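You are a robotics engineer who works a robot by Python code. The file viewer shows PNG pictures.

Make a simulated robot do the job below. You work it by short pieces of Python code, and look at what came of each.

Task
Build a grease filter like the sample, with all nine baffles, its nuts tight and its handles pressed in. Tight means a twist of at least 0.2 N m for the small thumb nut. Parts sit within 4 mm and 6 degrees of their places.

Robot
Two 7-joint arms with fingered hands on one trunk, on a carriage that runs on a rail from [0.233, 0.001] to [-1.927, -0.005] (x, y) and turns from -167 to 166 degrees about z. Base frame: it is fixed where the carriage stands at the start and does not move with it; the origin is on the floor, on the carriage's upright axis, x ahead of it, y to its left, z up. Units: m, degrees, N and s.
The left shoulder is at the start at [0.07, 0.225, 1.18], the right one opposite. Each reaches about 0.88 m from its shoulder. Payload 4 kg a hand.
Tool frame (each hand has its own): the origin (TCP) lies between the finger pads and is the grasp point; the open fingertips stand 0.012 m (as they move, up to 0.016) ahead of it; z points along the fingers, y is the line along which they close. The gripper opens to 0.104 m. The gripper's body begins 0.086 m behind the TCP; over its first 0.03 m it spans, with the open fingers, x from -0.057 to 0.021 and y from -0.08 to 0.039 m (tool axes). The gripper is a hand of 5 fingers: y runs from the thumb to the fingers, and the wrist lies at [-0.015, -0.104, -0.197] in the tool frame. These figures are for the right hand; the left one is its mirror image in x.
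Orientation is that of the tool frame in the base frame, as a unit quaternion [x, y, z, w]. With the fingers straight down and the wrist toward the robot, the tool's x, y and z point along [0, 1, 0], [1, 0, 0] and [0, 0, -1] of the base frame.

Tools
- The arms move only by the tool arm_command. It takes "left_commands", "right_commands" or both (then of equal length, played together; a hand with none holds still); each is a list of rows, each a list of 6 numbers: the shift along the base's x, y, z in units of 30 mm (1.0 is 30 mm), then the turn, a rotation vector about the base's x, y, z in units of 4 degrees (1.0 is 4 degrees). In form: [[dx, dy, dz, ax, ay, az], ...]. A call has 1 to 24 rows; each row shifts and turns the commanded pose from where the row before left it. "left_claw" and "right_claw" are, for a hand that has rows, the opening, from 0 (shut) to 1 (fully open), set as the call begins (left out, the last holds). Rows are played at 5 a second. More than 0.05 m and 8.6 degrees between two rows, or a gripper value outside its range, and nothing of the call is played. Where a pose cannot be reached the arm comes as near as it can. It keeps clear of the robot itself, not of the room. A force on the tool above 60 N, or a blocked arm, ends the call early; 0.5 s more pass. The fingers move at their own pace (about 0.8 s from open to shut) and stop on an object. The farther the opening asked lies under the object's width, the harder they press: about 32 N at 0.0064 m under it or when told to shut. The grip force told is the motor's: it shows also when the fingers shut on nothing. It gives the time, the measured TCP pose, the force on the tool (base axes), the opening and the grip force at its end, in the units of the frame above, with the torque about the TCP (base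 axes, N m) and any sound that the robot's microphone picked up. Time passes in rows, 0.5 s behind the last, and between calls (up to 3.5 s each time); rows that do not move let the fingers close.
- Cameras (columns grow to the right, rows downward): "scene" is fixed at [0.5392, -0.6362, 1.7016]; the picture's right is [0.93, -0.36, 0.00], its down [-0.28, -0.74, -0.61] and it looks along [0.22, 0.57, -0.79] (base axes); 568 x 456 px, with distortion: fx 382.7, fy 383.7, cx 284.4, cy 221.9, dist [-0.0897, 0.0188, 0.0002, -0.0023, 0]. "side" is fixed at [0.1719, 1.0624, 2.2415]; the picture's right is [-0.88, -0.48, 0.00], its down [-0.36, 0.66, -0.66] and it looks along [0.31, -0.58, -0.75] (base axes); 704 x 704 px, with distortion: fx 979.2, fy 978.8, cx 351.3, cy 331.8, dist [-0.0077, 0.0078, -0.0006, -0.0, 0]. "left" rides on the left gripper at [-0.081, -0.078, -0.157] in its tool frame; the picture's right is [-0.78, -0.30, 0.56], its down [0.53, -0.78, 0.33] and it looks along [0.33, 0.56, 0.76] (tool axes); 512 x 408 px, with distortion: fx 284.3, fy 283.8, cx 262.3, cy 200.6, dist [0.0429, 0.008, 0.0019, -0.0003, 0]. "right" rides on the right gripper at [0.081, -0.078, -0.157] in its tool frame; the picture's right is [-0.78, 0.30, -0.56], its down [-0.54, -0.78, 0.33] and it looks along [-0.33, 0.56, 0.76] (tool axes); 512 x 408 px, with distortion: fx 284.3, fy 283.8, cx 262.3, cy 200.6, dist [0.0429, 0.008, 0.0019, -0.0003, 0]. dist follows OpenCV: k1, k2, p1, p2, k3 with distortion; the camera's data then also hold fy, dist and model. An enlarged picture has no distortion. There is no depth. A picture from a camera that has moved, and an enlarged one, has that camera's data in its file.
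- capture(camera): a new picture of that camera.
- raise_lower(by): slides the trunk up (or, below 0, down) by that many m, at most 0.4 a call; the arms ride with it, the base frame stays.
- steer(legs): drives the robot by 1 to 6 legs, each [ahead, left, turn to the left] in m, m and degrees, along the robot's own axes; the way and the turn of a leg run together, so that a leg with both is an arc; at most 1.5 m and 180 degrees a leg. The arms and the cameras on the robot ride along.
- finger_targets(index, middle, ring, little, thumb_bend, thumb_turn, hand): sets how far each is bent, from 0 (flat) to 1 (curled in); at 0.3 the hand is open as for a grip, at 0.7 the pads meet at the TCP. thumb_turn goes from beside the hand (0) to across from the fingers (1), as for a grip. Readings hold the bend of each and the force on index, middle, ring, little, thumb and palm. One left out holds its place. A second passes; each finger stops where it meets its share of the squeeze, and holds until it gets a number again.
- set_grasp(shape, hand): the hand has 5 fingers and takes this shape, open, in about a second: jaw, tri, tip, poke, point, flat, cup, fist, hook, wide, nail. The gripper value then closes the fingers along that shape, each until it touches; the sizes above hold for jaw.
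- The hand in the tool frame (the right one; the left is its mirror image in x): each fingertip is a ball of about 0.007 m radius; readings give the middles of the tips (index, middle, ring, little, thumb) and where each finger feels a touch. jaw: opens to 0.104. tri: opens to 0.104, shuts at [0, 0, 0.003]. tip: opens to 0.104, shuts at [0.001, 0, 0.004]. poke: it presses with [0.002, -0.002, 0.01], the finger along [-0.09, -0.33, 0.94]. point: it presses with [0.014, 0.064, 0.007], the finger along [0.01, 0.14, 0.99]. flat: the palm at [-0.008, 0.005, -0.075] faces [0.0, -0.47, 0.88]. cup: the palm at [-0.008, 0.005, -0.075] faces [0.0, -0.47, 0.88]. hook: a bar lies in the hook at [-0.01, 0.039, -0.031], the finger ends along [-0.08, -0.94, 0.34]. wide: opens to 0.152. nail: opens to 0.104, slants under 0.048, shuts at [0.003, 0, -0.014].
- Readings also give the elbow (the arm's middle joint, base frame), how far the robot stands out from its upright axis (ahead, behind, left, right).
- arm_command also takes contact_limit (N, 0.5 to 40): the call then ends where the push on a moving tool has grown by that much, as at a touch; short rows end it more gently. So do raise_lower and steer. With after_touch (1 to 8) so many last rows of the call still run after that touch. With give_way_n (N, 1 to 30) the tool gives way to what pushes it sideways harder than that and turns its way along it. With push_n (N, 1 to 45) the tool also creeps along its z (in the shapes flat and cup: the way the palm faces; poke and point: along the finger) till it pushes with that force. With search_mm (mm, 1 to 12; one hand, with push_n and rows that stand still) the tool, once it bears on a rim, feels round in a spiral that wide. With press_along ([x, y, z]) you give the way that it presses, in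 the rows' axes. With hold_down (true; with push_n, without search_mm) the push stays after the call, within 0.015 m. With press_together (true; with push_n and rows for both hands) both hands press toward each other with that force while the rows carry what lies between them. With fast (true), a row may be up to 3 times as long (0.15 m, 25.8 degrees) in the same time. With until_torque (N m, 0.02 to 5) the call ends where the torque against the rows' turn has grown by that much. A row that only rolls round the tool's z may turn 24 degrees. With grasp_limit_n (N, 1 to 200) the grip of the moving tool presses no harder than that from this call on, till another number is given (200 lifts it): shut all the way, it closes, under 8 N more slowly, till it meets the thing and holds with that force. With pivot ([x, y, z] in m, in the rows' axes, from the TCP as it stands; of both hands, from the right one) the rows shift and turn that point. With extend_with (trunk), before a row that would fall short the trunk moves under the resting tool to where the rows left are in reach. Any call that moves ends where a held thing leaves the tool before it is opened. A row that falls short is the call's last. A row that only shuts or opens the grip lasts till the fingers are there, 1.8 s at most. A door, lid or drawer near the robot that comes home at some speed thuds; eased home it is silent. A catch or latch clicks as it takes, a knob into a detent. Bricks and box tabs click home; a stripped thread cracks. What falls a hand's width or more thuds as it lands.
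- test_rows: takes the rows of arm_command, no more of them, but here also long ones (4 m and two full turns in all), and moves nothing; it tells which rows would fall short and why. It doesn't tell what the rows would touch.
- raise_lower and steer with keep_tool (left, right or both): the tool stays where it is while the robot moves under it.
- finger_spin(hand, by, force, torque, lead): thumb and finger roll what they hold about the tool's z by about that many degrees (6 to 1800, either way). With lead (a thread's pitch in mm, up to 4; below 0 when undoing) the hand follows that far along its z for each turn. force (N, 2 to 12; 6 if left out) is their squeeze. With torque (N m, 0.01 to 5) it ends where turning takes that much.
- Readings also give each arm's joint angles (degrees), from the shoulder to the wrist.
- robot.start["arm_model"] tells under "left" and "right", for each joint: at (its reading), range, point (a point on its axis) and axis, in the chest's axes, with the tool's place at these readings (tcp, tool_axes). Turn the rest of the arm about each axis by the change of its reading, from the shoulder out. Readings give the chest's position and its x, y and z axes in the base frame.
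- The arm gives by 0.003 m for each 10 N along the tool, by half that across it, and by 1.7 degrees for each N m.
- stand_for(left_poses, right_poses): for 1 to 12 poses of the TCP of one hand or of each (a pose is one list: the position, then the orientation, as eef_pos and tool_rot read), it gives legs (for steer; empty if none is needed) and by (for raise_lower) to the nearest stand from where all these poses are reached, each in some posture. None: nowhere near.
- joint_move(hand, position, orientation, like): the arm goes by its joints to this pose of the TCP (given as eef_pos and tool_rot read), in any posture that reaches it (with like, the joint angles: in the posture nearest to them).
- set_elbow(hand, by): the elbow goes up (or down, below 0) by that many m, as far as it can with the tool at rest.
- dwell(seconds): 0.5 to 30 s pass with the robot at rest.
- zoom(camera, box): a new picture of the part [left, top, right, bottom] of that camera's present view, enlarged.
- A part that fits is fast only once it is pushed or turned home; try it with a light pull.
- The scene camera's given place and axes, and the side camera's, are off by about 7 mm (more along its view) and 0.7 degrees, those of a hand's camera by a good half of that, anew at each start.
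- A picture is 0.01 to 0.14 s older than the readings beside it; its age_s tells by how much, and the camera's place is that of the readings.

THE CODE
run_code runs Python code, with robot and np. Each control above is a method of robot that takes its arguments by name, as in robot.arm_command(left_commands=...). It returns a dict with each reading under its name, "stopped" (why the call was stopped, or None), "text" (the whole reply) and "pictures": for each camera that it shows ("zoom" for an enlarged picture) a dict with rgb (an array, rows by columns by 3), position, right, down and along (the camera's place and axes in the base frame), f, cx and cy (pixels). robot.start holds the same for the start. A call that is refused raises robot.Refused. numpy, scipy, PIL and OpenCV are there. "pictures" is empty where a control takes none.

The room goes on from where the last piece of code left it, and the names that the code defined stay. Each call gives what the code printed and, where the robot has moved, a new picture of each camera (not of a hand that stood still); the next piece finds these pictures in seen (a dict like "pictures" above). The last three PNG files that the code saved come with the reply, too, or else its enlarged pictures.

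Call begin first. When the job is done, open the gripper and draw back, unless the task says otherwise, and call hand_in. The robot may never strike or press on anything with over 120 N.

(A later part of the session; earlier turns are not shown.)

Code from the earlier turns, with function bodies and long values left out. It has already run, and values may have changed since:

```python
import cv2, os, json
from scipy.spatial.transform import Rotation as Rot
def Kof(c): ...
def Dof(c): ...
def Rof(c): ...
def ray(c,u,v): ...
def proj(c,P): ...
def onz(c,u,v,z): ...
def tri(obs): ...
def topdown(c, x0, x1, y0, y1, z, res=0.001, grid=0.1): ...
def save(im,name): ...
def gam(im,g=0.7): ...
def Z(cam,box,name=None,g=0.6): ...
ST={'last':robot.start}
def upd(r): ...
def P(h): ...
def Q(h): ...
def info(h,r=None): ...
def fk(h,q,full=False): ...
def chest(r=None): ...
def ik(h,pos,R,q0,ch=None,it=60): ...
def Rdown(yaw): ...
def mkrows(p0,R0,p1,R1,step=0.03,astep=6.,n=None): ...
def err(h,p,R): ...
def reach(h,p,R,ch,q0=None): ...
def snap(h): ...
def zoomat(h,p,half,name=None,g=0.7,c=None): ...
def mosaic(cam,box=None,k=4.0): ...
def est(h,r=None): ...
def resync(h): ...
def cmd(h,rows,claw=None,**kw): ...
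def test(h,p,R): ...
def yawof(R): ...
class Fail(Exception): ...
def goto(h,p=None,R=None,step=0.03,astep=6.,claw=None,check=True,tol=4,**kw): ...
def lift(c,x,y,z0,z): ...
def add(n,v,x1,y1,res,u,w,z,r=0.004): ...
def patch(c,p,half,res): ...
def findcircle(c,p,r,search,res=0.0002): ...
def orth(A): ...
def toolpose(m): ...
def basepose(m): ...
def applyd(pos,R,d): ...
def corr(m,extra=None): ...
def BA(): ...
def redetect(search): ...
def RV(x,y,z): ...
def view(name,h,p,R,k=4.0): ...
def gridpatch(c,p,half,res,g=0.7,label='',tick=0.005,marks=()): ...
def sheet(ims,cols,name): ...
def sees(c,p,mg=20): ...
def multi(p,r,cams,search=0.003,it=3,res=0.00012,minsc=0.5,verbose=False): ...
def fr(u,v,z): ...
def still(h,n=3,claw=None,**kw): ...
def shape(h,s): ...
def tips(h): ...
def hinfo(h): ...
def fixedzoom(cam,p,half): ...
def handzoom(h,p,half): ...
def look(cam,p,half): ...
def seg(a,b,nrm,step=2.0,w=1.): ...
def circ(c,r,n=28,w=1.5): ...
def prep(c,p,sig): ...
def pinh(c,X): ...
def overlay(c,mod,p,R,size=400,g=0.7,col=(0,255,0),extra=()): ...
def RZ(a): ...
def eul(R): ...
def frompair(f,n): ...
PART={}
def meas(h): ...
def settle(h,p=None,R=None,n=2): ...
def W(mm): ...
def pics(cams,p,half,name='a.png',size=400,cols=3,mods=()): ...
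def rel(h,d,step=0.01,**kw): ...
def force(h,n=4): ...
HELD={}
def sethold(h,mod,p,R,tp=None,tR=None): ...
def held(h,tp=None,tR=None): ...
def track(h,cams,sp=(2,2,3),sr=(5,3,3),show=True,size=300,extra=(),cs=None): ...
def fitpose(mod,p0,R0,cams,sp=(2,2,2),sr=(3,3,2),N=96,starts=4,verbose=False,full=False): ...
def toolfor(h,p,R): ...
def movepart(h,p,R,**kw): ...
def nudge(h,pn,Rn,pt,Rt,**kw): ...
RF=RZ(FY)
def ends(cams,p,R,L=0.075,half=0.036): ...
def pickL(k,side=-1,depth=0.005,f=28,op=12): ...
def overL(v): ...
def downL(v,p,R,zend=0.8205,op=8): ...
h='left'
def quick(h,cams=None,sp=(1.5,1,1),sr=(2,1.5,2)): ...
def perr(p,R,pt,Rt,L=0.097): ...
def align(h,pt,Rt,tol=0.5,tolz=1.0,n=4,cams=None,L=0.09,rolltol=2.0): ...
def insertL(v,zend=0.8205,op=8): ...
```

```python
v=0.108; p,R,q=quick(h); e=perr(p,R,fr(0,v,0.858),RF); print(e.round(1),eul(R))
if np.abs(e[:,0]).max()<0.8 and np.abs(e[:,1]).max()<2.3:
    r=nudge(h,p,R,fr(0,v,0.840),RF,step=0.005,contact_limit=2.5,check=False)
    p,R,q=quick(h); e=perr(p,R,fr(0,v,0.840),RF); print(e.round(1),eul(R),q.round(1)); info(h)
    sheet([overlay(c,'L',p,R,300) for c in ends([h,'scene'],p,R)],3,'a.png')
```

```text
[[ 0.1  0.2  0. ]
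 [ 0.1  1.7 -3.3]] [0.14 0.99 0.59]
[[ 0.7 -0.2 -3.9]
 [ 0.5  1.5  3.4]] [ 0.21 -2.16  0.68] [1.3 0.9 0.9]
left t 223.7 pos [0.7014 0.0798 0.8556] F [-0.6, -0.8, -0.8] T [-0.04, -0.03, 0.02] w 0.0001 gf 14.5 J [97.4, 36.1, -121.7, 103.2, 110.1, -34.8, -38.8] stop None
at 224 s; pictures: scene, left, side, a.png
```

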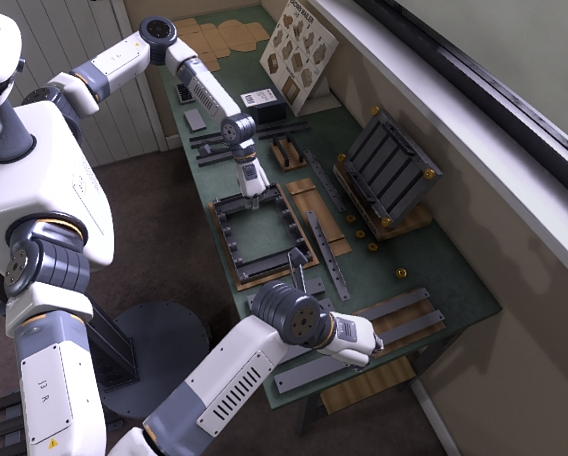

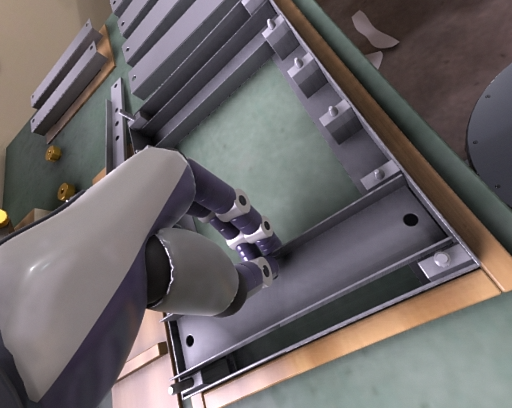

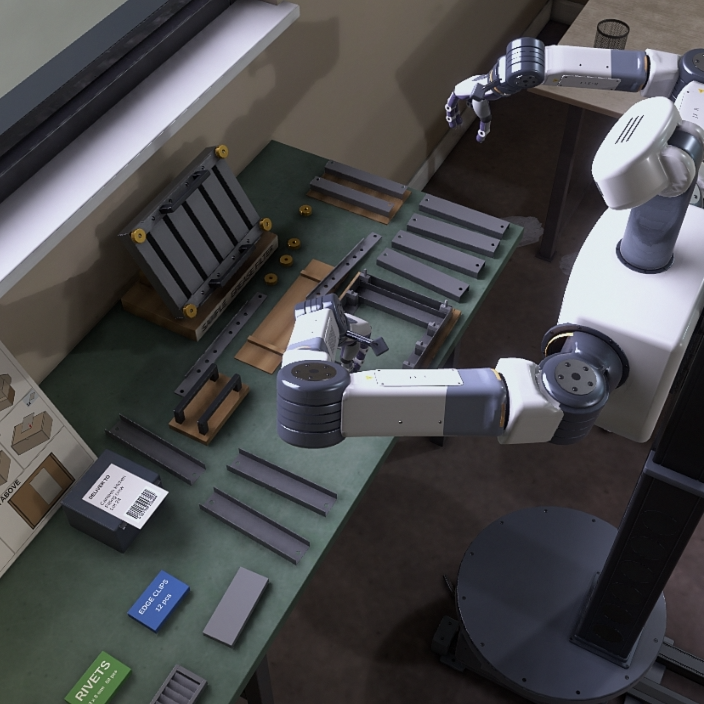

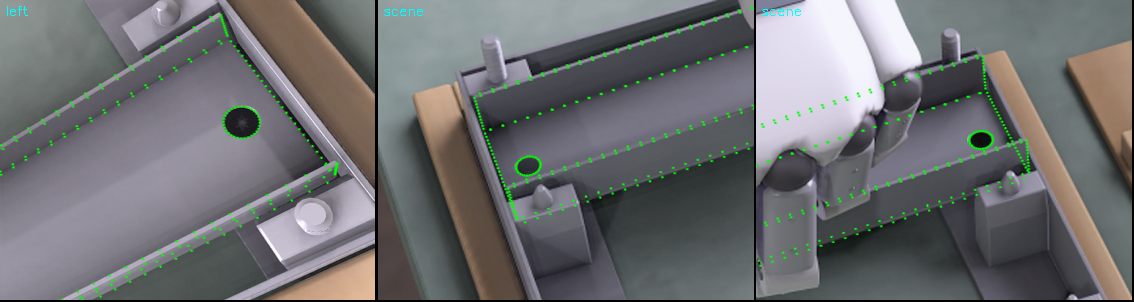

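```python
def finishL(v,p,R,zend=0.8205,op=8):
    h='left'
    r=nudge(h,p,R,fr(0,v,zend),RF,step=0.003,contact_limit=2.5,check=False); info(h); p,R=held(h); print('held z',p[2])
    if p[2]>max(0.826,zend+0.002): raise Fail('not down')
    still(h,5,W(op)); hinfo(h); rel(h,[0,0,0.024],0.008); rel(h,[0,0,0.07],0.02)
    p=fr(0,v,0.823);cs=ends(['left','scene','side'],p,RF); p,R=fitpose('L',p,RF,cs,(1,1,1),(2,1,1),verbose=True); print('seated',(p-fr(0,v,0.823))*1000,eul(R))
    sheet([overlay(c,'L',p,R,260) for c in cs[:4]],4,'a.png')
nudge(h,p,R,fr(0,v,0.839),RF,check=False)
finishL(v,fr(0,v,0.839),RF)
```

```text
STOPPED stopped in row 7 (left hand): the force on the tool changed by as much as was asked; the commanded pose now lies on the row's line, as far along as the tool got
left t 226.3 pos [0.6994 0.078  0.8387] F [-0.2, 0.4, 0.2] T [-0.06, -0.01, -0.02] w 0.0001 gf 14.4 J [93.8, 35.6, -120.1, 100.4, 111.9, -36.0, -42.2] stop stopped in row 7 (left hand): the force on the tool changed by as much as was asked; the commanded pose now lies on the row's line, as far along as the tool got
held z 0.8228455648149045
tri w 0.0091 gf 0.1 bend [0.67, 0.67, 0.95, 0.97, 0.66, 1.0] ff [0.0, 0.0, 0.0, 0.0, 0.0, 0.0] tips [[-7.9, 11.6, 3.8], [8.0, 10.9, 4.0], [24.3, -7.1, -56.2], [36.3, -8.0, -61.9], [-0.6, -11.6, 2.8]]
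  fit d [-0.99 -0.69  0.31 -0.1   0.28  0.31] sc [875, 875, 875, 876] q [('le', 0.88), ('le', 0.81), ('sc', 0.59), ('sc', 0.38), ('si', 0.05), ('si', 0.05)]
seated [-0.9885 -0.6913  0.3056] [-0.1   0.28  0.46]
at 230 s; pictures: scene, left, side, a.png
```

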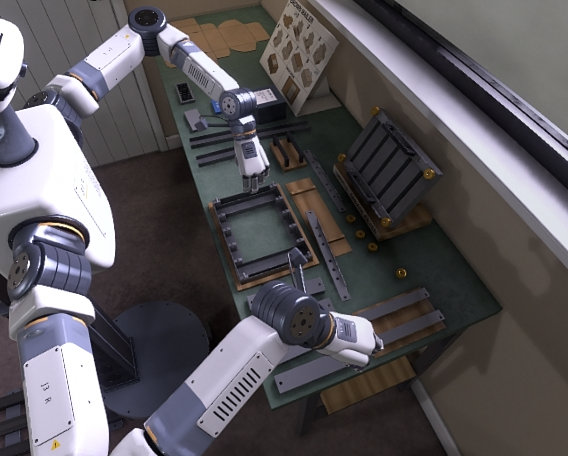

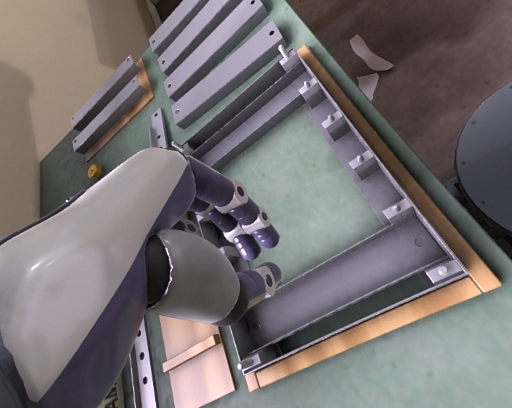

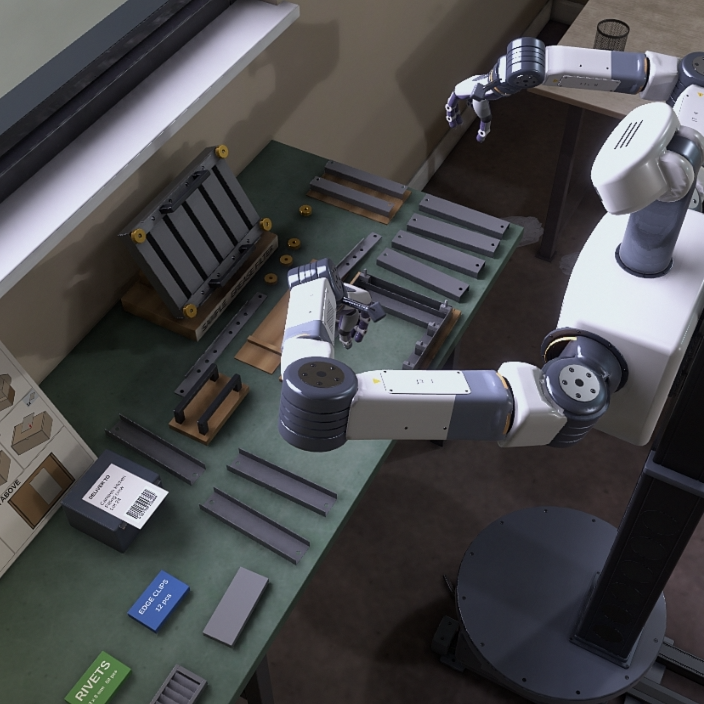

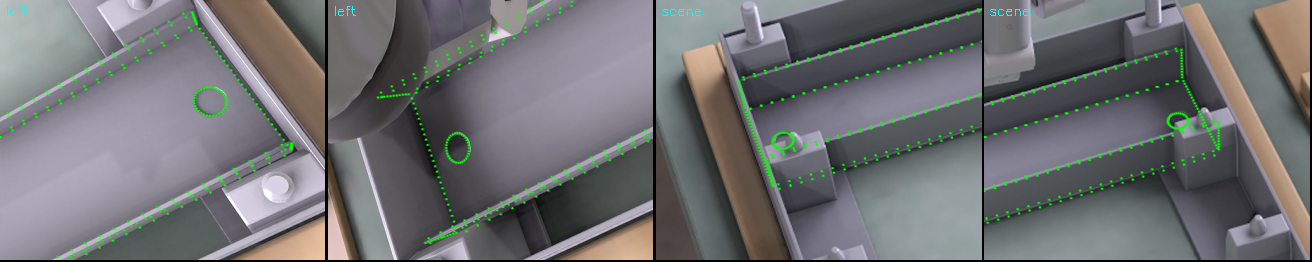

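```python
def planeview(c,o,ex,ey,half,res,tick=0.005,g=0.8):
    n=int(2*half/res); a=(np.arange(n)-n/2+.5)*res; A,B=np.meshgrid(a,a); X=o+A[...,None]*ex+B[...,None]*ey
    uv=pinh(c,X).astype(np.float32); im=gam(cv2.remap(c['rgb'],uv[...,0],uv[...,1],cv2.INTER_CUBIC),g).copy()
    for i in range(-int(half/tick),int(half/tick)+1):
        for j in range(-int(half/tick),int(half/tick)+1):
            cv2.circle(im,(int(n/2+i*tick/res),int(n/2+j*tick/res)),1 if (i%2 or j%2) else 2,(255,255,0) if (i or j) else (255,0,0),-1)
    return im
goto(h,[0.72,0.05,0.96],Rdown(0)); 
goto('right',[0.62,-0.24,1.0],RV(35,0,0)*Rdown(40)) if 'every row' in test('right',[0.62,-0.24,1.0],RV(35,0,0)*Rdown(40))['text'] else print('no')
ims=[]
for sh,w in (('tri',39),('jaw',39),('nail',39)):
    shape(h,sh); still(h,5,W(w)); hinfo(h); tp,tR=meas(h); A=tR.as_matrix()
    o=tp+tR.apply([-0.004,0,-0.015]); c=look('scene',o,0.06); ims.append(planeview(c,o,A[:,1],A[:,2],0.05,0.00022))
shape(h,'tri')
sheet(ims,3,'a.png')
```

```text
no
tri w 0.0385 gf 0.0 bend [0.55, 0.55, 0.95, 0.96, 0.55, 1.0] ff [0.1, 0.0, 0.0, 0.0, 0.0, 0.0] tips [[-8.2, 25.9, 3.5], [8.5, 25.9, 4.3], [25.3, -7.4, -55.1], [36.3, -8.0, -61.9], [-0.2, -27.0, 2.9]]
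jaw w 0.0391 gf 0.0 bend [0.55, 0.55, 0.55, 0.55, 0.54, 1.0] ff [0.1, 0.1, 0.0, 0.0, 0.0, 0.0] tips [[-5.8, 25.1, 4.5], [10.8, 26.5, 4.0], [27.2, 27.0, 1.1], [42.9, 29.5, -11.7], [-0.3, -26.7, 2.9]]
nail w 0.0396 gf 0.2 bend [0.65, 0.93, 0.95, 0.96, 0.44, 1.0] ff [0.0, 0.1, 0.0, 0.0, 0.1, 0.0] tips [[-2.5, 25.6, -14.4], [9.2, -3.4, -46.5], [24.8, -6.8, -55.0], [36.9, -8.4, -62.4], [-1.7, -27.2, -14.8]]
at 245 s; pictures: scene, left, side, a.png
```

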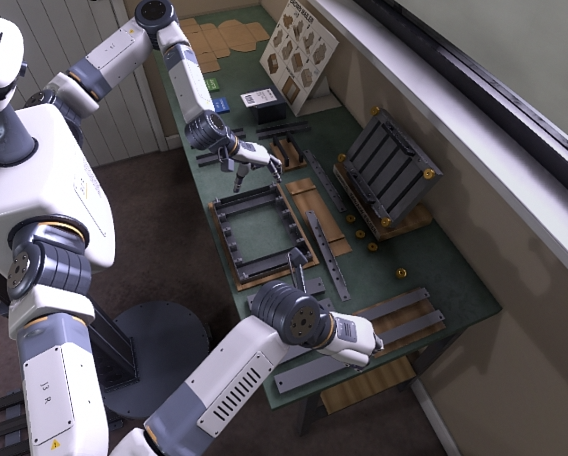

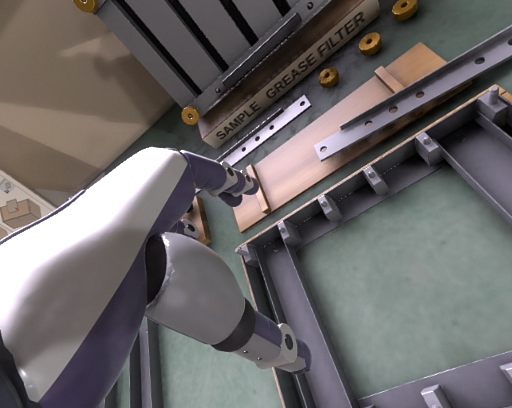

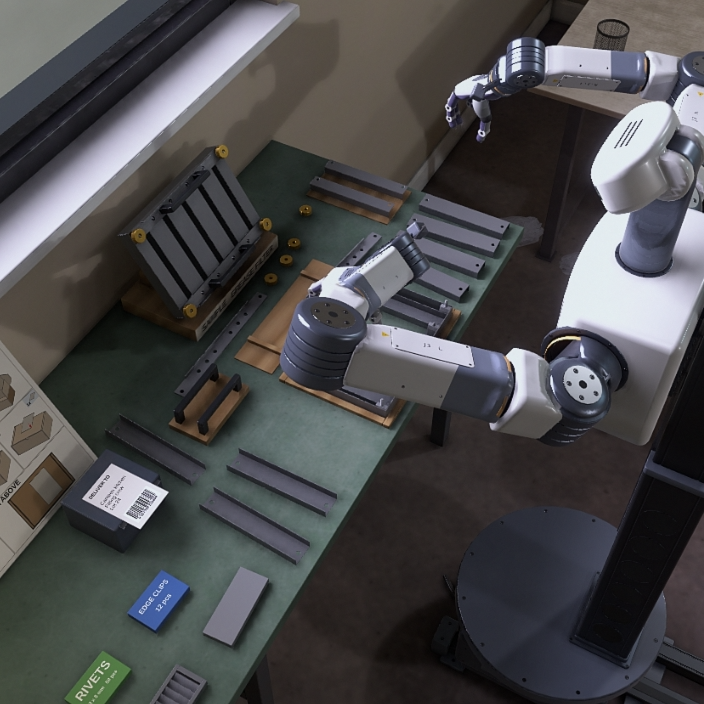

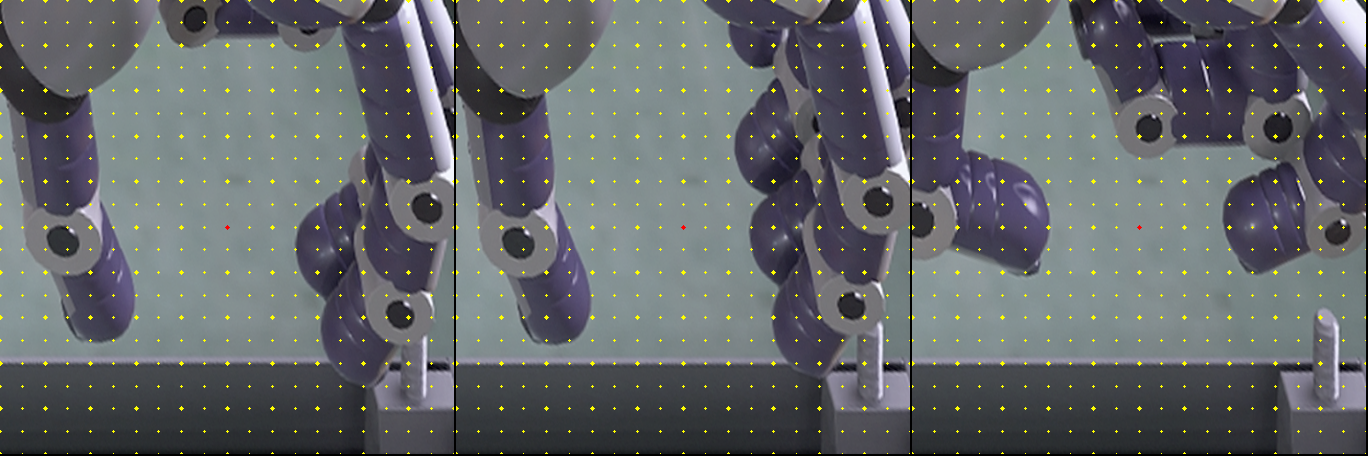

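```python
def pickW(h,k,mod,yaw=-90,depth=0.004,f=12,op=50,ztop=0.8382,off=(0,0),cams=None,lift=0.06,zpre=0.93):
    pp,pR=PART[k]; g=pp+pR.apply([off[0],off[1],0]); Rg=pR*Rdown(yaw); zt=ztop-depth+0.0035
    goto(h,[g[0],g[1],zpre],Rg,claw=W(op)); goto(h,[g[0],g[1],ztop+0.018],Rg,step=0.02); print(settle(h,n=1))
    r=goto(h,[g[0],g[1],zt],Rg,step=0.006,contact_limit=3)
    if r['stopped']: raise Fail('touch on the way down')
    sethold(h,mod,pp,pR)
    still(h,6,0.0,grasp_limit_n=f); hinfo(h); print(ST['last'].get(h+'_touch'))
    rel(h,[0,0,0.016],0.006); rel(h,[0,0,lift-0.016],0.015); still(h,2); hinfo(h)
    return track(h,cams or [h,'scene','side'],sp=(1.5,1.5,2),sr=(3,2,3),size=260)
pickW('left','L2','L')
for i in range(3):
    r=upd(robot.dwell(seconds=2)); p,R,q=quick(h); print(r['time'],p,eul(R),q.round(1),r['left_finger forces'])
```

```text
(array([ 0.5708,  0.7179, -0.1308]), array([ 0.2067, -0.0826,  0.1759]))
tri w 0.0356 gf 11.5 bend [0.57, 0.57, 1.0, 1.0, 0.56, 1.0] ff [5.5, 5.9, 0.1, 0.0, 11.2, 0.1] tips [[-8.3, 23.2, 4.2], [7.5, 23.7, 4.3], [24.9, -5.3, -63.9], [36.8, -5.4, -70.6], [-0.1, -26.5, 3.6]]
[[-0.008, 0.0193, 0.0033], [0.0081, 0.0192, 0.0034], None, None, [-0.0006, -0.0221, 0.0028]]
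tri w 0.0355 gf 12.4 bend [0.57, 0.57, 1.0, 1.0, 0.56, 1.0] ff [5.5, 5.7, 0.1, 0.1, 11.2, 0.1] tips [[-8.3, 23.2, 4.2], [7.5, 23.7, 4.3], [25.3, -5.6, -65.5], [37.0, -5.1, -69.9], [-0.1, -26.5, 3.6]]
  fit d [-1.53 -0.28 -0.88  0.28  1.15 -0.27] sc [680, 679, 677, 679] q [('le', 0.67), ('sc', 0.53), ('sc', 0.55), ('si', 0.17), ('si', 0.04)]
  part at [0.6946 0.3386 0.8801] [ 0.36  1.1  -0.11]
259.0 [0.695  0.3378 0.88  ] [-0.2  -0.33  0.54] [0.7 0.5 0.5] [5.3, 5.6, 0.1, 0.1, 10.7, 0.0]
261.0 [0.695  0.3379 0.8799] [-0.22 -0.28  0.59] [0.7 0.5 0.6] [5.1, 5.6, 0.1, 0.0, 10.8, 0.0]
263.0 [0.6956 0.3377 0.8801] [-0.18 -0.41  0.25] [0.7 0.5 0.5] [5.4, 5.7, 0.1, 0.0, 11.2, 0.0]
at 263 s; pictures: scene, left, side, a.png
```

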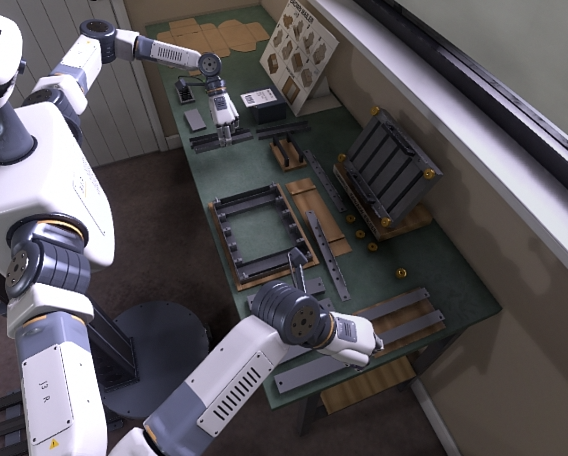

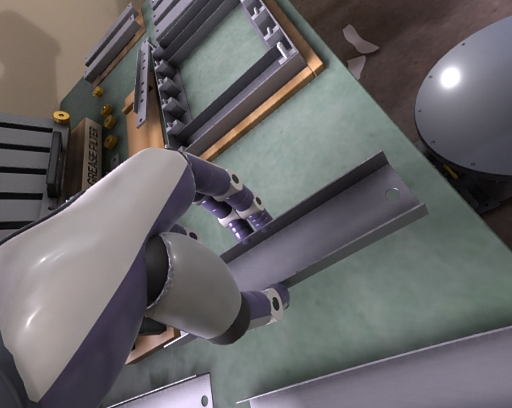

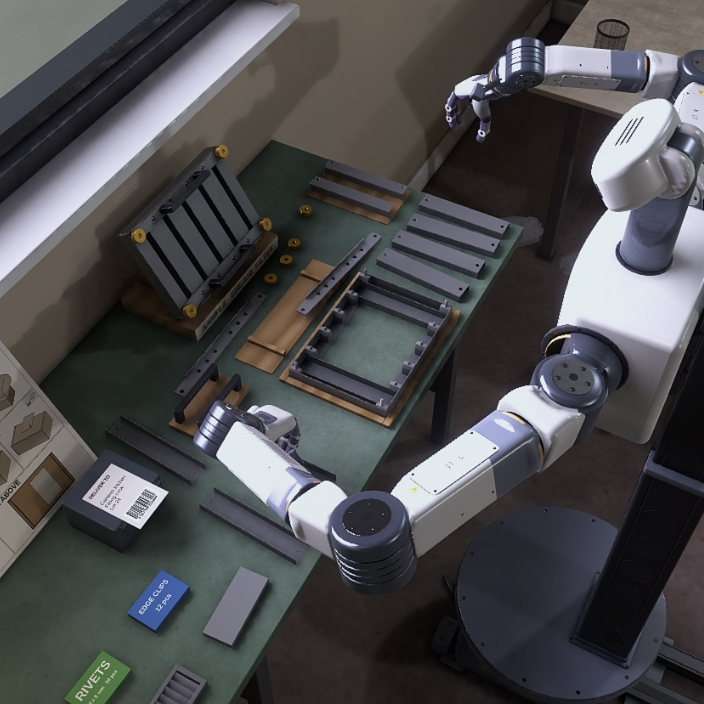

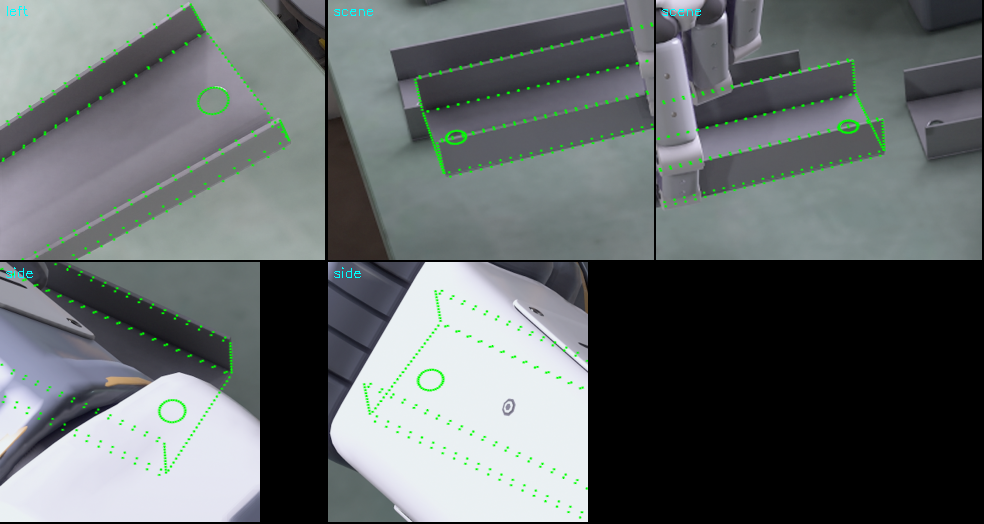

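```python
def insertW(v,zrel=0.826,op=43,shift=-0.001):
    h='left'
    movepart(h,fr(0,v,max(0.885,held(h)[0][2])),RF,step=0.02,astep=3); movepart(h,fr(0,v,0.866),RF,step=0.01); still(h,1)
    p,R,ok=align(h,fr(0,v,0.866),RF,0.9,1.5,n=3)
    if not ok: raise Fail('unsteady')
    nudge(h,p,R,fr(0,v,0.857),RF,step=0.005,check=False)
    p,R,ok=align(h,fr(0,v,0.857),RF,0.7,1.5,n=3)
    if not ok: raise Fail('unsteady')
    r=nudge(h,p,R,fr(0,v,0.840),RF,step=0.005,contact_limit=2.5,check=False)
    p,R,q=quick(h); e=perr(p,R,fr(0,v,0.840),RF); print(e.round(1).tolist(),eul(R),q.round(1))
    if r['stopped'] or np.abs(e).max()>2.5: raise Fail('check')
    r=nudge(h,p,R,fr(0,v,zrel),RF,step=0.003,contact_limit=2.5,check=False); info(h); p,R=held(h); print('held z',p[2])
    if p[2]>zrel+0.004: raise Fail('not down')
    cmd(h,[[0,shift/0.03/2,0,0,0,0]]*2+[[0]*6]*3,W(op)); hinfo(h); info(h); rel(h,[0,0,0.018],0.006); rel(h,[0,0,0.07],0.02)
    p=fr(0,v,0.823);cs=ends(['left','scene'],p,RF); p,R=fitpose('L',p,RF,cs,(1,1,1),(2,1,1),verbose=True); print('seated',(p-fr(0,v,0.823))*1000,eul(R))
    sheet([overlay(c,'L',p,R,260) for c in cs[:4]],4,'a.png')
insertW(0.054)
```

```text
align z0.8660 [[-0.7, 0.4, -0.7], [-0.7, -0.2, 0.5]] roll -0.1 q [0.9 0.7 1. ]
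  align z0.8570 [[-0.0, -0.1, 1.5], [-0.0, -1.5, 1.9]] roll 0.3 q [0.9 0.5 1. ]
  align z0.8570 [[0.4, 1.0, -1.2], [0.4, 1.5, -1.1]] roll 0.3 q [1.  0.6 1. ]
  align z0.8570 [[0.5, -1.1, 0.4], [0.5, 1.3, -2.2]] roll -0.1 q [0.9 0.8 1. ]
  align end [[-0.1, 0.7, -0.8], [-0.1, -1.5, 1.8]]
Traceback (most recent call last):
  File "code45", line 18, in <module>
    insertW(0.054)
    ~~~~~~~^^^^^^^
  File "code45", line 9, in insertW
    if not ok: raise Fail('unsteady')
               ^^^^^^^^^^^^^^^^^^^^^^
Fail: unsteady
at 271 s; pictures: scene, left, side, 920_zoom.png, 921_zoom.png, 922_zoom.png
```

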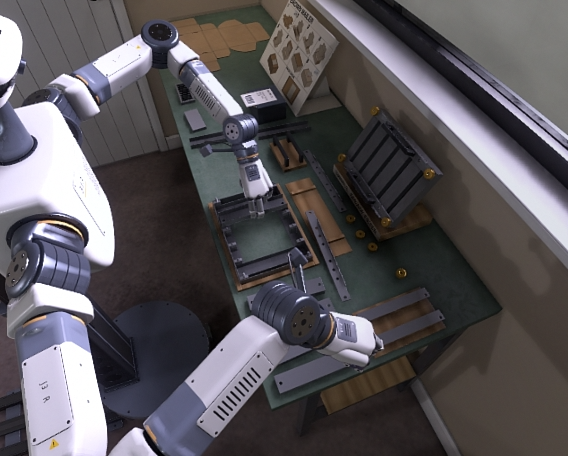

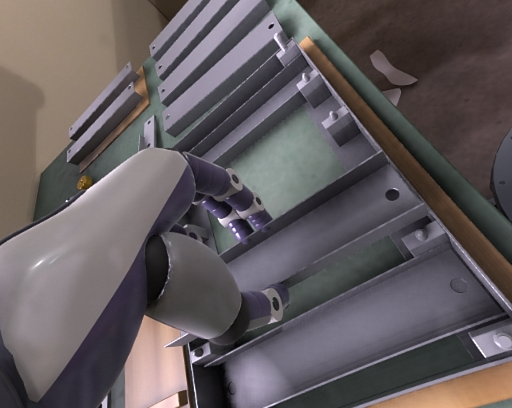

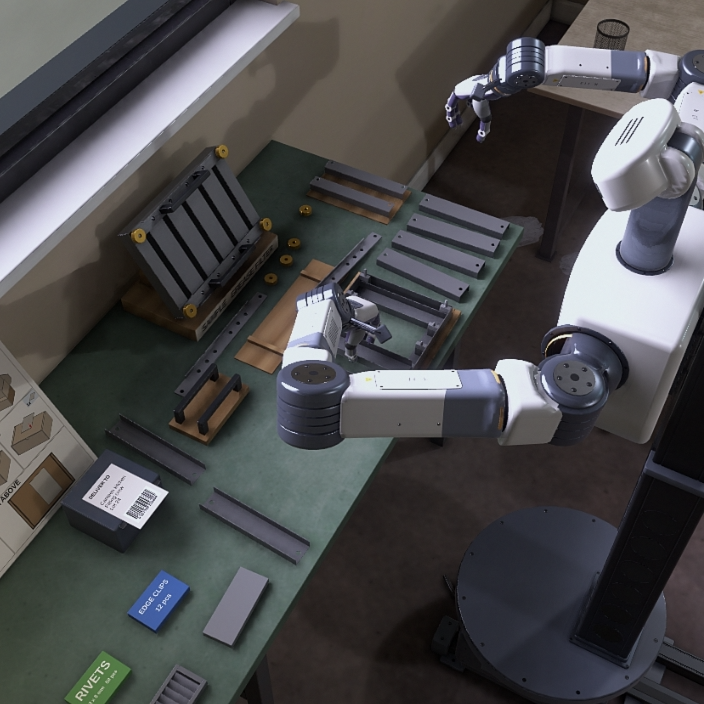

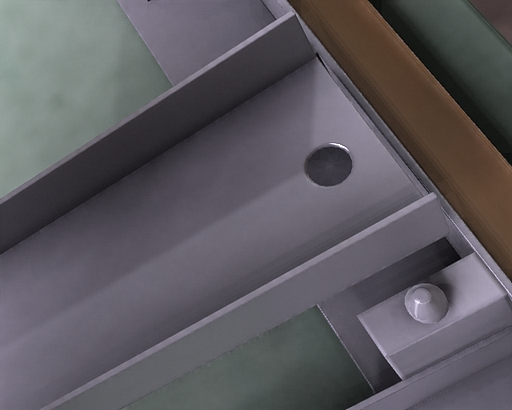

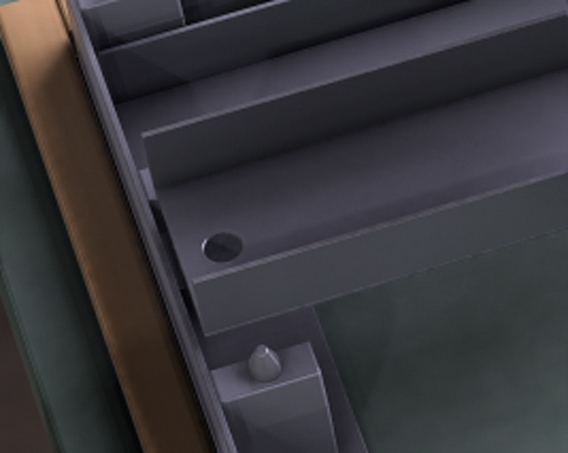

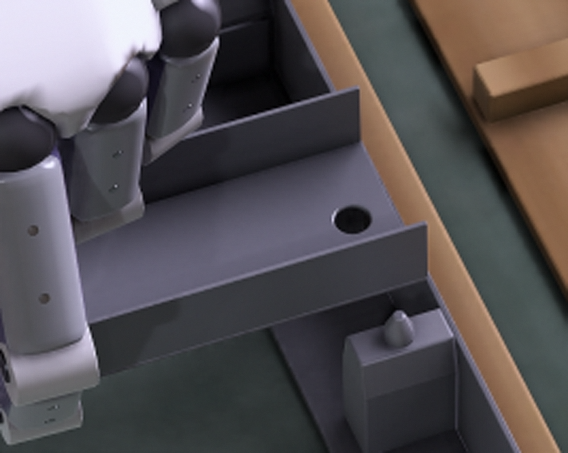

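```python
def downW(v,zrel=0.826,op=43,shift=-0.001):
    h='left'; p,R,q=quick(h); e=perr(p,R,fr(0,v,p[2]),RF); print(e.round(1).tolist())
    if np.abs(e[:,0]).max()>0.9 or np.abs(e[:,1]).max()>2.2: raise Fail('off')
    Rh=Rot.from_rotvec(0.5*(R*RF.inv()).as_rotvec())*RF
    r=nudge(h,p,Rh,fr(0,v,0.840),RF,step=0.005,contact_limit=2.5,check=False)
    p,R,q=quick(h); e=perr(p,R,fr(0,v,0.840),RF); print(e.round(1).tolist(),eul(R),q.round(1))
    if r['stopped'] or np.abs(e).max()>4: raise Fail('check')
    Rh=Rot.from_rotvec(0.6*(R*RF.inv()).as_rotvec())*RF
    r=nudge(h,p,Rh,fr(0,v,zrel),RF,step=0.003,contact_limit=2.5,check=False); info(h); p,R=held(h); print('held z',p[2])
    if p[2]>zrel+0.004: raise Fail('not down')
    cmd(h,[[0,shift/0.03/2,0,0,0,0]]*2+[[0]*6]*3,W(op)); hinfo(h); info(h); rel(h,[0,0,0.018],0.006); rel(h,[0,0,0.07],0.02)
    p=fr(0,v,0.823);cs=ends(['left','scene'],p,RF); p,R=fitpose('L',p,RF,cs,(1,1,1),(2,1,1),verbose=True); print('seated',(p-fr(0,v,0.823))*1000,eul(R))
    sheet([overlay(c,'L',p,R,260) for c in cs[:4]],4,'a.png')
downW(0.054)
```

```text
[[-0.1, 0.7, -1.4], [-0.1, -1.5, 1.4]]
[[-0.7, 0.4, 0.9], [-0.7, -1.2, 2.8]] [ 0.06 -0.58 -0.3 ] [1.1 0.7 0.9]
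left t 273.7 pos [0.6999 0.0459 0.842 ] F [-0.3, -1.3, 0.3] T [0.02, -0.03, 0.02] w 0.0344 gf 11.9 J [92.8, 34.1, -118.5, 100.2, 115.0, -32.2, -42.8] stop None
held z 0.8266873672553281
tri w 0.0431 gf 0.0 bend [0.53, 0.54, 1.0, 1.0, 0.53, 1.0] ff [0.1, 0.0, 0.1, 0.0, 5.5, 0.0] tips [[-8.9, 29.2, 4.1], [9.1, 28.9, 3.9], [25.9, -3.9, -64.3], [37.0, -5.1, -69.9], [-0.6, -28.8, 3.2]]
left t 275.8 pos [0.7013 0.0421 0.8417] F [-0.1, -4.5, 2.0] T [0.07, 0.02, 0.0] w 0.0431 gf 0.0 J [92.8, 33.8, -118.5, 100.1, 114.9, -32.0, -42.6] stop None
  fit d [-0.37 -1.39  0.74 -0.12  0.16  0.03] sc [693, 794, 794, 794] q [('le', 0.84), ('le', 0.25), ('sc', 0.62), ('sc', 0.62)]
seated [-0.3652 -1.3904  0.7368] [-0.12  0.16  0.18]
at 278 s; pictures: scene, left, side, a.png
```

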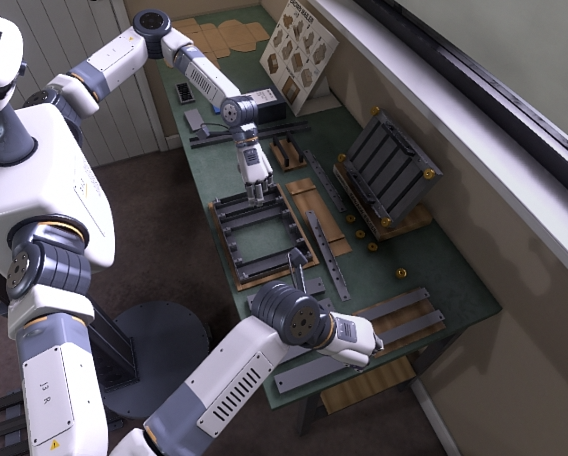

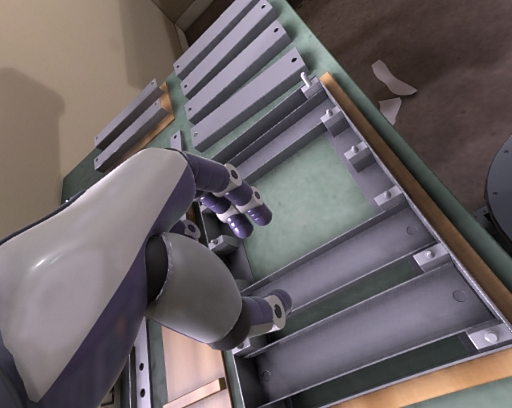

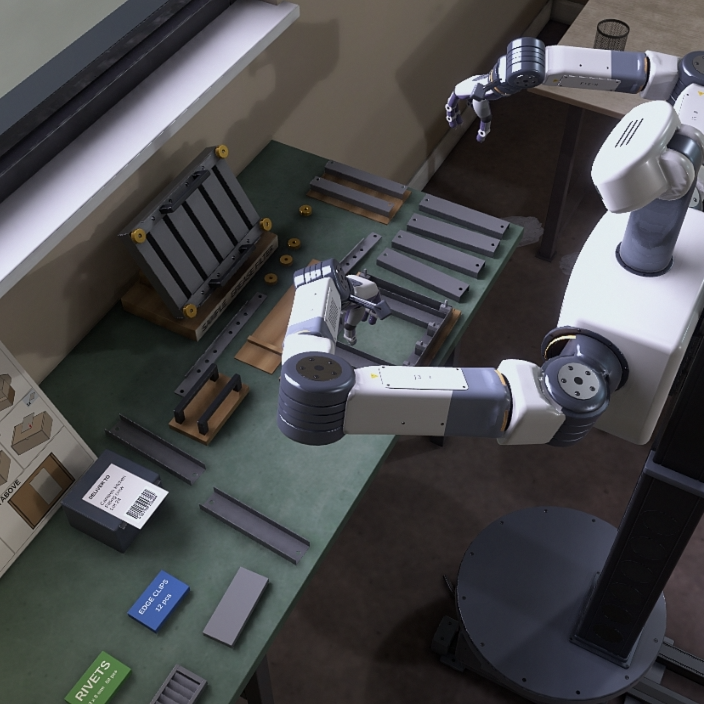

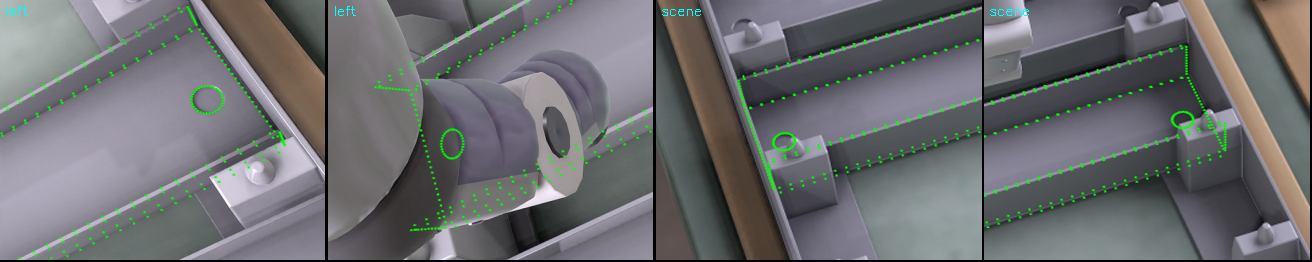

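```python
def studs(cams=('scene','side'),z=0.8685,which=((1,-1),(1,1),(-1,-1),(-1,1))):
    out={}
    for su,sv in which:
        p=fr(su*0.088,sv*0.135,z); s=''; es=[]
        for cam in cams:
            c=look(cam,p,0.016)
            if c is None: continue
            o=findcircle(c,p,0.002,0.0022,0.00012)
            if o and o[1]>0.5: s+=' %s(%.1f,%.1f|%.1f)'%(cam[:2],*((o[0]-p)[:2]*1000),o[1]); es.append((o[0]-p)[:2])
        print((su,sv),s)
        if es: out[su,sv]=np.mean(es,0)
    return out
k='L3'; pp,pR=PART[k]; g=pp; Rg=pR*Rdown(-90); zt=0.8382-0.004+0.0035
goto(h,[g[0],g[1],0.93],Rg,claw=W(50)); studs()
goto(h,[g[0],g[1],0.856],Rg,step=0.02); print(settle(h,n=1))
r=goto(h,[g[0],g[1],zt],Rg,step=0.006,contact_limit=3); assert not r['stopped']
sethold(h,'L',pp,pR)
for w in (36,32.5):
    still(h,6,W(w),grasp_limit_n=200); hinfo(h)
    if ST['last']['left_finger forces'][4]>6: break
rel(h,[0,0,0.010],0.005); still(h,2); hinfo(h)
for i in range(5):
    p,R,q=quick(h); print(ST['last']['time'],p,eul(R),q.round(1),ST['last']['left_finger forces'],(HELD[h][1]*1000).round(1),eul(HELD[h][2])); rel(h,[0,0,0.008],0.008); still(h,3)
```

```text
(1, -1)  sc(-0.1,-0.1|1.0) si(-0.2,0.2|0.9)
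(1, 1)  sc(-0.1,-0.4|0.7) si(-0.2,-0.0|1.0)
(-1, -1)  sc(0.2,-0.1|0.9) si(-0.1,0.1|1.0)
(-1, 1)  sc(0.1,-0.5|0.7) si(-0.0,-0.1|0.9)
(array([ 0.6314, -0.1668,  0.6882]), array([ 0.0951, -0.0822, -0.0574]))
tri w 0.0378 gf 3.6 bend [0.56, 0.56, 0.98, 0.99, 0.55, 1.0] ff [1.0, 1.0, 0.0, 0.0, 1.9, 0.1] tips [[-8.8, 25.4, 4.5], [8.7, 25.7, 4.3], [24.9, -5.7, -60.0], [35.5, -5.5, -65.7], [-0.1, -27.4, 2.7]]
tri w 0.0344 gf 9.8 bend [0.56, 0.56, 1.0, 1.0, 0.57, 1.0] ff [4.4, 4.5, 0.1, 0.0, 8.8, 0.0] tips [[-9.1, 25.8, 4.0], [8.6, 25.5, 3.7], [25.7, -5.1, -64.7], [37.3, -5.4, -70.3], [-0.8, -26.8, 2.9]]
tri w 0.0343 gf 9.9 bend [0.56, 0.56, 1.0, 1.0, 0.57, 1.0] ff [4.4, 4.5, 0.0, 0.1, 8.9, 0.0] tips [[-9.1, 25.8, 4.0], [8.6, 25.5, 3.7], [25.3, -4.2, -65.9], [37.3, -5.4, -70.3], [-0.8, -26.8, 2.9]]
290.5 [0.6921 0.4303 0.831 ] [ 0.23 -0.26 -3.88] [1.1 0.4 0.5] [4.4, 4.5, 0.0, 0.1, 8.9, 0.0] [-0.  -0.3 16.1] [-179.99    0.29    0.15]
292.1 [0.6916 0.4311 0.8387] [ 0.27 -0.3  -3.99] [1.1 0.5 0.5] [4.3, 4.6, 0.0, 0.1, 8.8, 0.1] [-0.1  0.2 17. ] [-179.97    0.26    0.25]
294.2 [0.6922 0.43   0.8456] [ 1.02  0.15 -3.6 ] [1.  0.4 0.5] [4.7, 4.2, 0.1, 0.0, 8.9, 0.0] [-0.1 -0.1 16.5] [-179.16   -0.09   -0.12]
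296.3 [0.6912 0.4302 0.8543] [ 0.84  0.65 -4.45] [0.9 0.4 0.5] [5.7, 5.5, 0.1, 0.0, 11.3, 0.0] [-0.1  0.3 17. ] [-179.39   -0.63    0.7 ]
298.3 [0.6916 0.4302 0.862 ] [ 0.91  1.59 -4.02] [0.8 0.5 0.5] [3.5, 3.3, 0.0, 0.0, 6.7, 0.0] [-0.2  0.  17. ] [-179.3    -1.57    0.26]
at 300 s; pictures: scene, left, side, 1008_zoom.png, 1009_zoom.png, 1010_zoom.png
```

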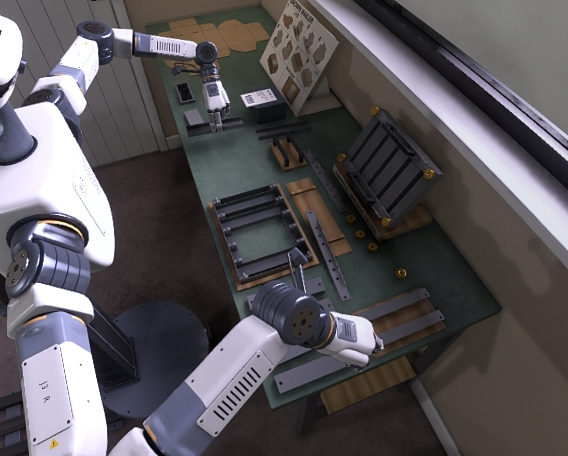

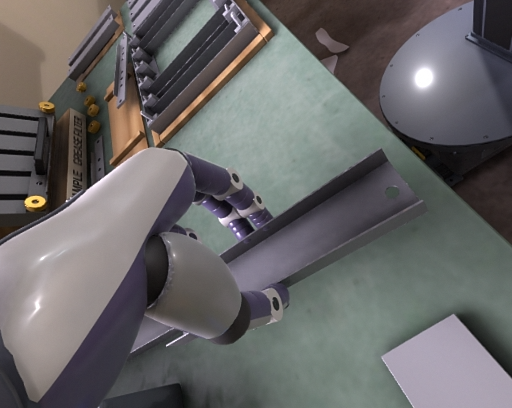

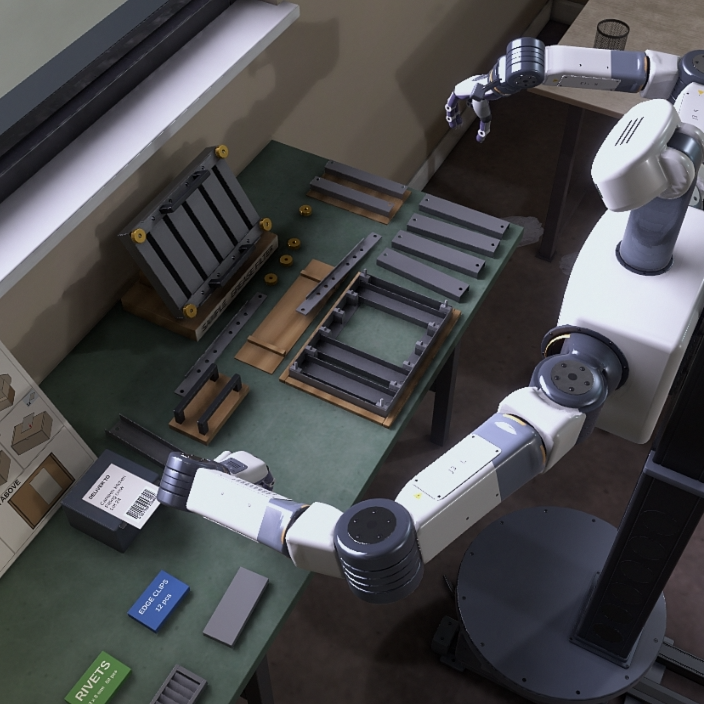

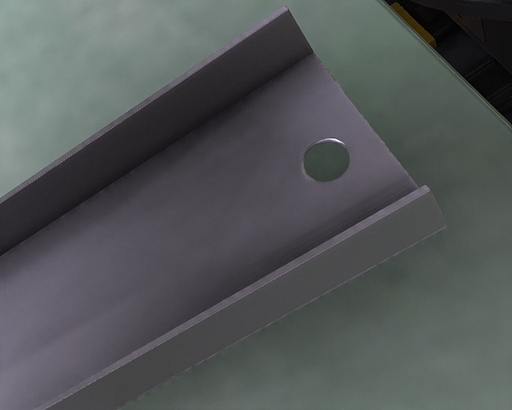

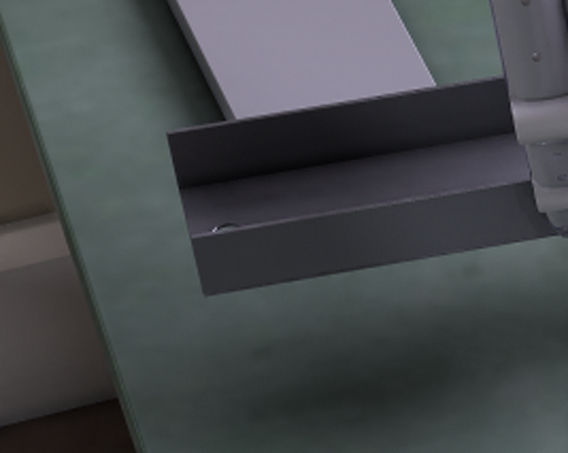

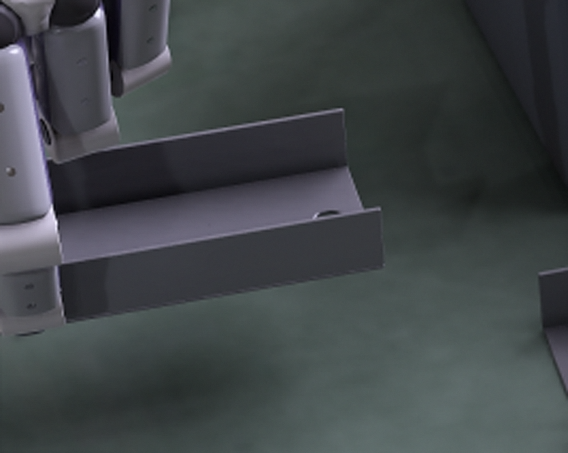

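```python
def nudge2(h,p,R,pt,Rt,gain=0.6,**kw):
    Rh=Rot.from_rotvec(gain*(R*Rt.inv()).as_rotvec())*Rt; ph=np.array(pt)+ (p-pt)*np.array([gain,gain,1]); return nudge(h,ph,Rh,pt,Rt,check=False,**kw)
def align2(h,pt,Rt,tolx,toly,tolz=2.0,n=5,cams=None,L=0.09):
    for i in range(n):
        p,R,q=quick(h,cams); e=perr(p,R,pt,Rt,L); roll=np.degrees((Rt.inv()*R).as_rotvec())[0]
        print('  align z%.4f'%pt[2],e.round(1).tolist(),'roll %.1f'%roll,'q',q.round(1))
        if (np.abs(e).max(0)<[tolx,toly,tolz]).all() and abs(roll)<2.5: return p,R
        if i<n-1: nudge2(h,p,R,pt,Rt,1.0 if np.abs(e).max()>3 else 0.65,astep=2,step=0.008); still(h,1)
    raise Fail('unsteady')
def overW(v):
    h='left'
    movepart(h,fr(0,v,max(0.885,held(h)[0][2])),RF,step=0.02,astep=3); movepart(h,fr(0,v,0.866),RF,step=0.01); still(h,1)
    p,R=align2(h,fr(0,v,0.866),RF,1.0,2.0,3)
    nudge2(h,p,R,fr(0,v,0.857),RF,step=0.005)
    p,R=align2(h,fr(0,v,0.857),RF,0.6,1.7,2.5)
still(h,4,0.0,grasp_limit_n=12); hinfo(h); rel(h,[0,0,0.025],0.012); quick(h)
overW(0.0); downW(0.0,zrel=0.8275,op=42,shift=-0.0015)
```

```text
tri w 0.0345 gf 11.9 bend [0.56, 0.56, 1.0, 1.0, 0.56, 1.0] ff [6.2, 6.2, 0.1, 0.1, 12.1, 0.0] tips [[-9.1, 25.8, 4.0], [8.2, 25.3, 4.4], [25.3, -4.2, -65.9], [37.3, -5.4, -70.3], [-0.5, -25.2, 2.9]]
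  align z0.8660 [[-0.5, 2.8, -0.9], [-0.6, -4.6, 0.7]] roll 0.7 q [0.9 0.7 1. ]
  align z0.8660 [[0.8, -1.3, -2.6], [0.7, 2.9, 1.8]] roll -0.2 q [1.  0.8 0.9]
  align z0.8660 [[-0.3, -1.7, 1.2], [-0.4, 1.6, -0.8]] roll 0.3 q [1.  0.7 1. ]
  align z0.8570 [[-0.6, -1.2, 0.7], [-0.6, 0.4, -0.1]] roll -0.0 q [1.  0.6 1. ]
  align z0.8570 [[-0.4, 0.2, -0.7], [-0.4, 0.9, -1.5]] roll -0.2 q [1.  0.8 1. ]
[[-0.4, 0.2, 0.4], [-0.4, 0.9, -0.4]]
[[0.6, 0.9, 0.5], [0.6, 0.9, -1.4]] [-0.26  0.57  0.14] [1.1 0.8 0.9]
left t 315.2 pos [ 0.7009 -0.0076  0.8443] F [0.2, 0.2, -1.4] T [-0.01, 0.02, -0.01] w 0.0332 gf 11.8 J [94.7, 26.1, -120.2, 98.8, 113.3, -27.0, -36.4] stop None
held z 0.8279334682858988
tri w 0.0422 gf 0.1 bend [0.53, 0.53, 1.0, 1.0, 0.53, 1.0] ff [0.1, 0.0, 0.0, 0.1, 2.3, 0.1] tips [[-8.8, 28.8, 3.6], [8.9, 29.0, 5.1], [25.3, -4.2, -65.9], [37.3, -5.4, -70.3], [-0.7, -29.5, 2.9]]
left t 317.0 pos [ 0.7012 -0.0095  0.8444] F [-0.1, -2.5, 0.6] T [0.03, -0.01, 0.0] w 0.0422 gf 0.1 J [94.6, 25.9, -120.2, 98.7, 113.2, -26.9, -36.1] stop None
  fit d [ 0.37 -1.08  0.61  0.23 -0.06  0.05] sc [895, 894, 794, 894] q [('le', 0.87), ('le', 0.31), ('sc', 0.78), ('sc', 0.66)]
seated [ 0.3684 -1.0793  0.6119] [ 0.23 -0.06  0.2 ]
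at 320 s; pictures: scene, left, side, a.png
```

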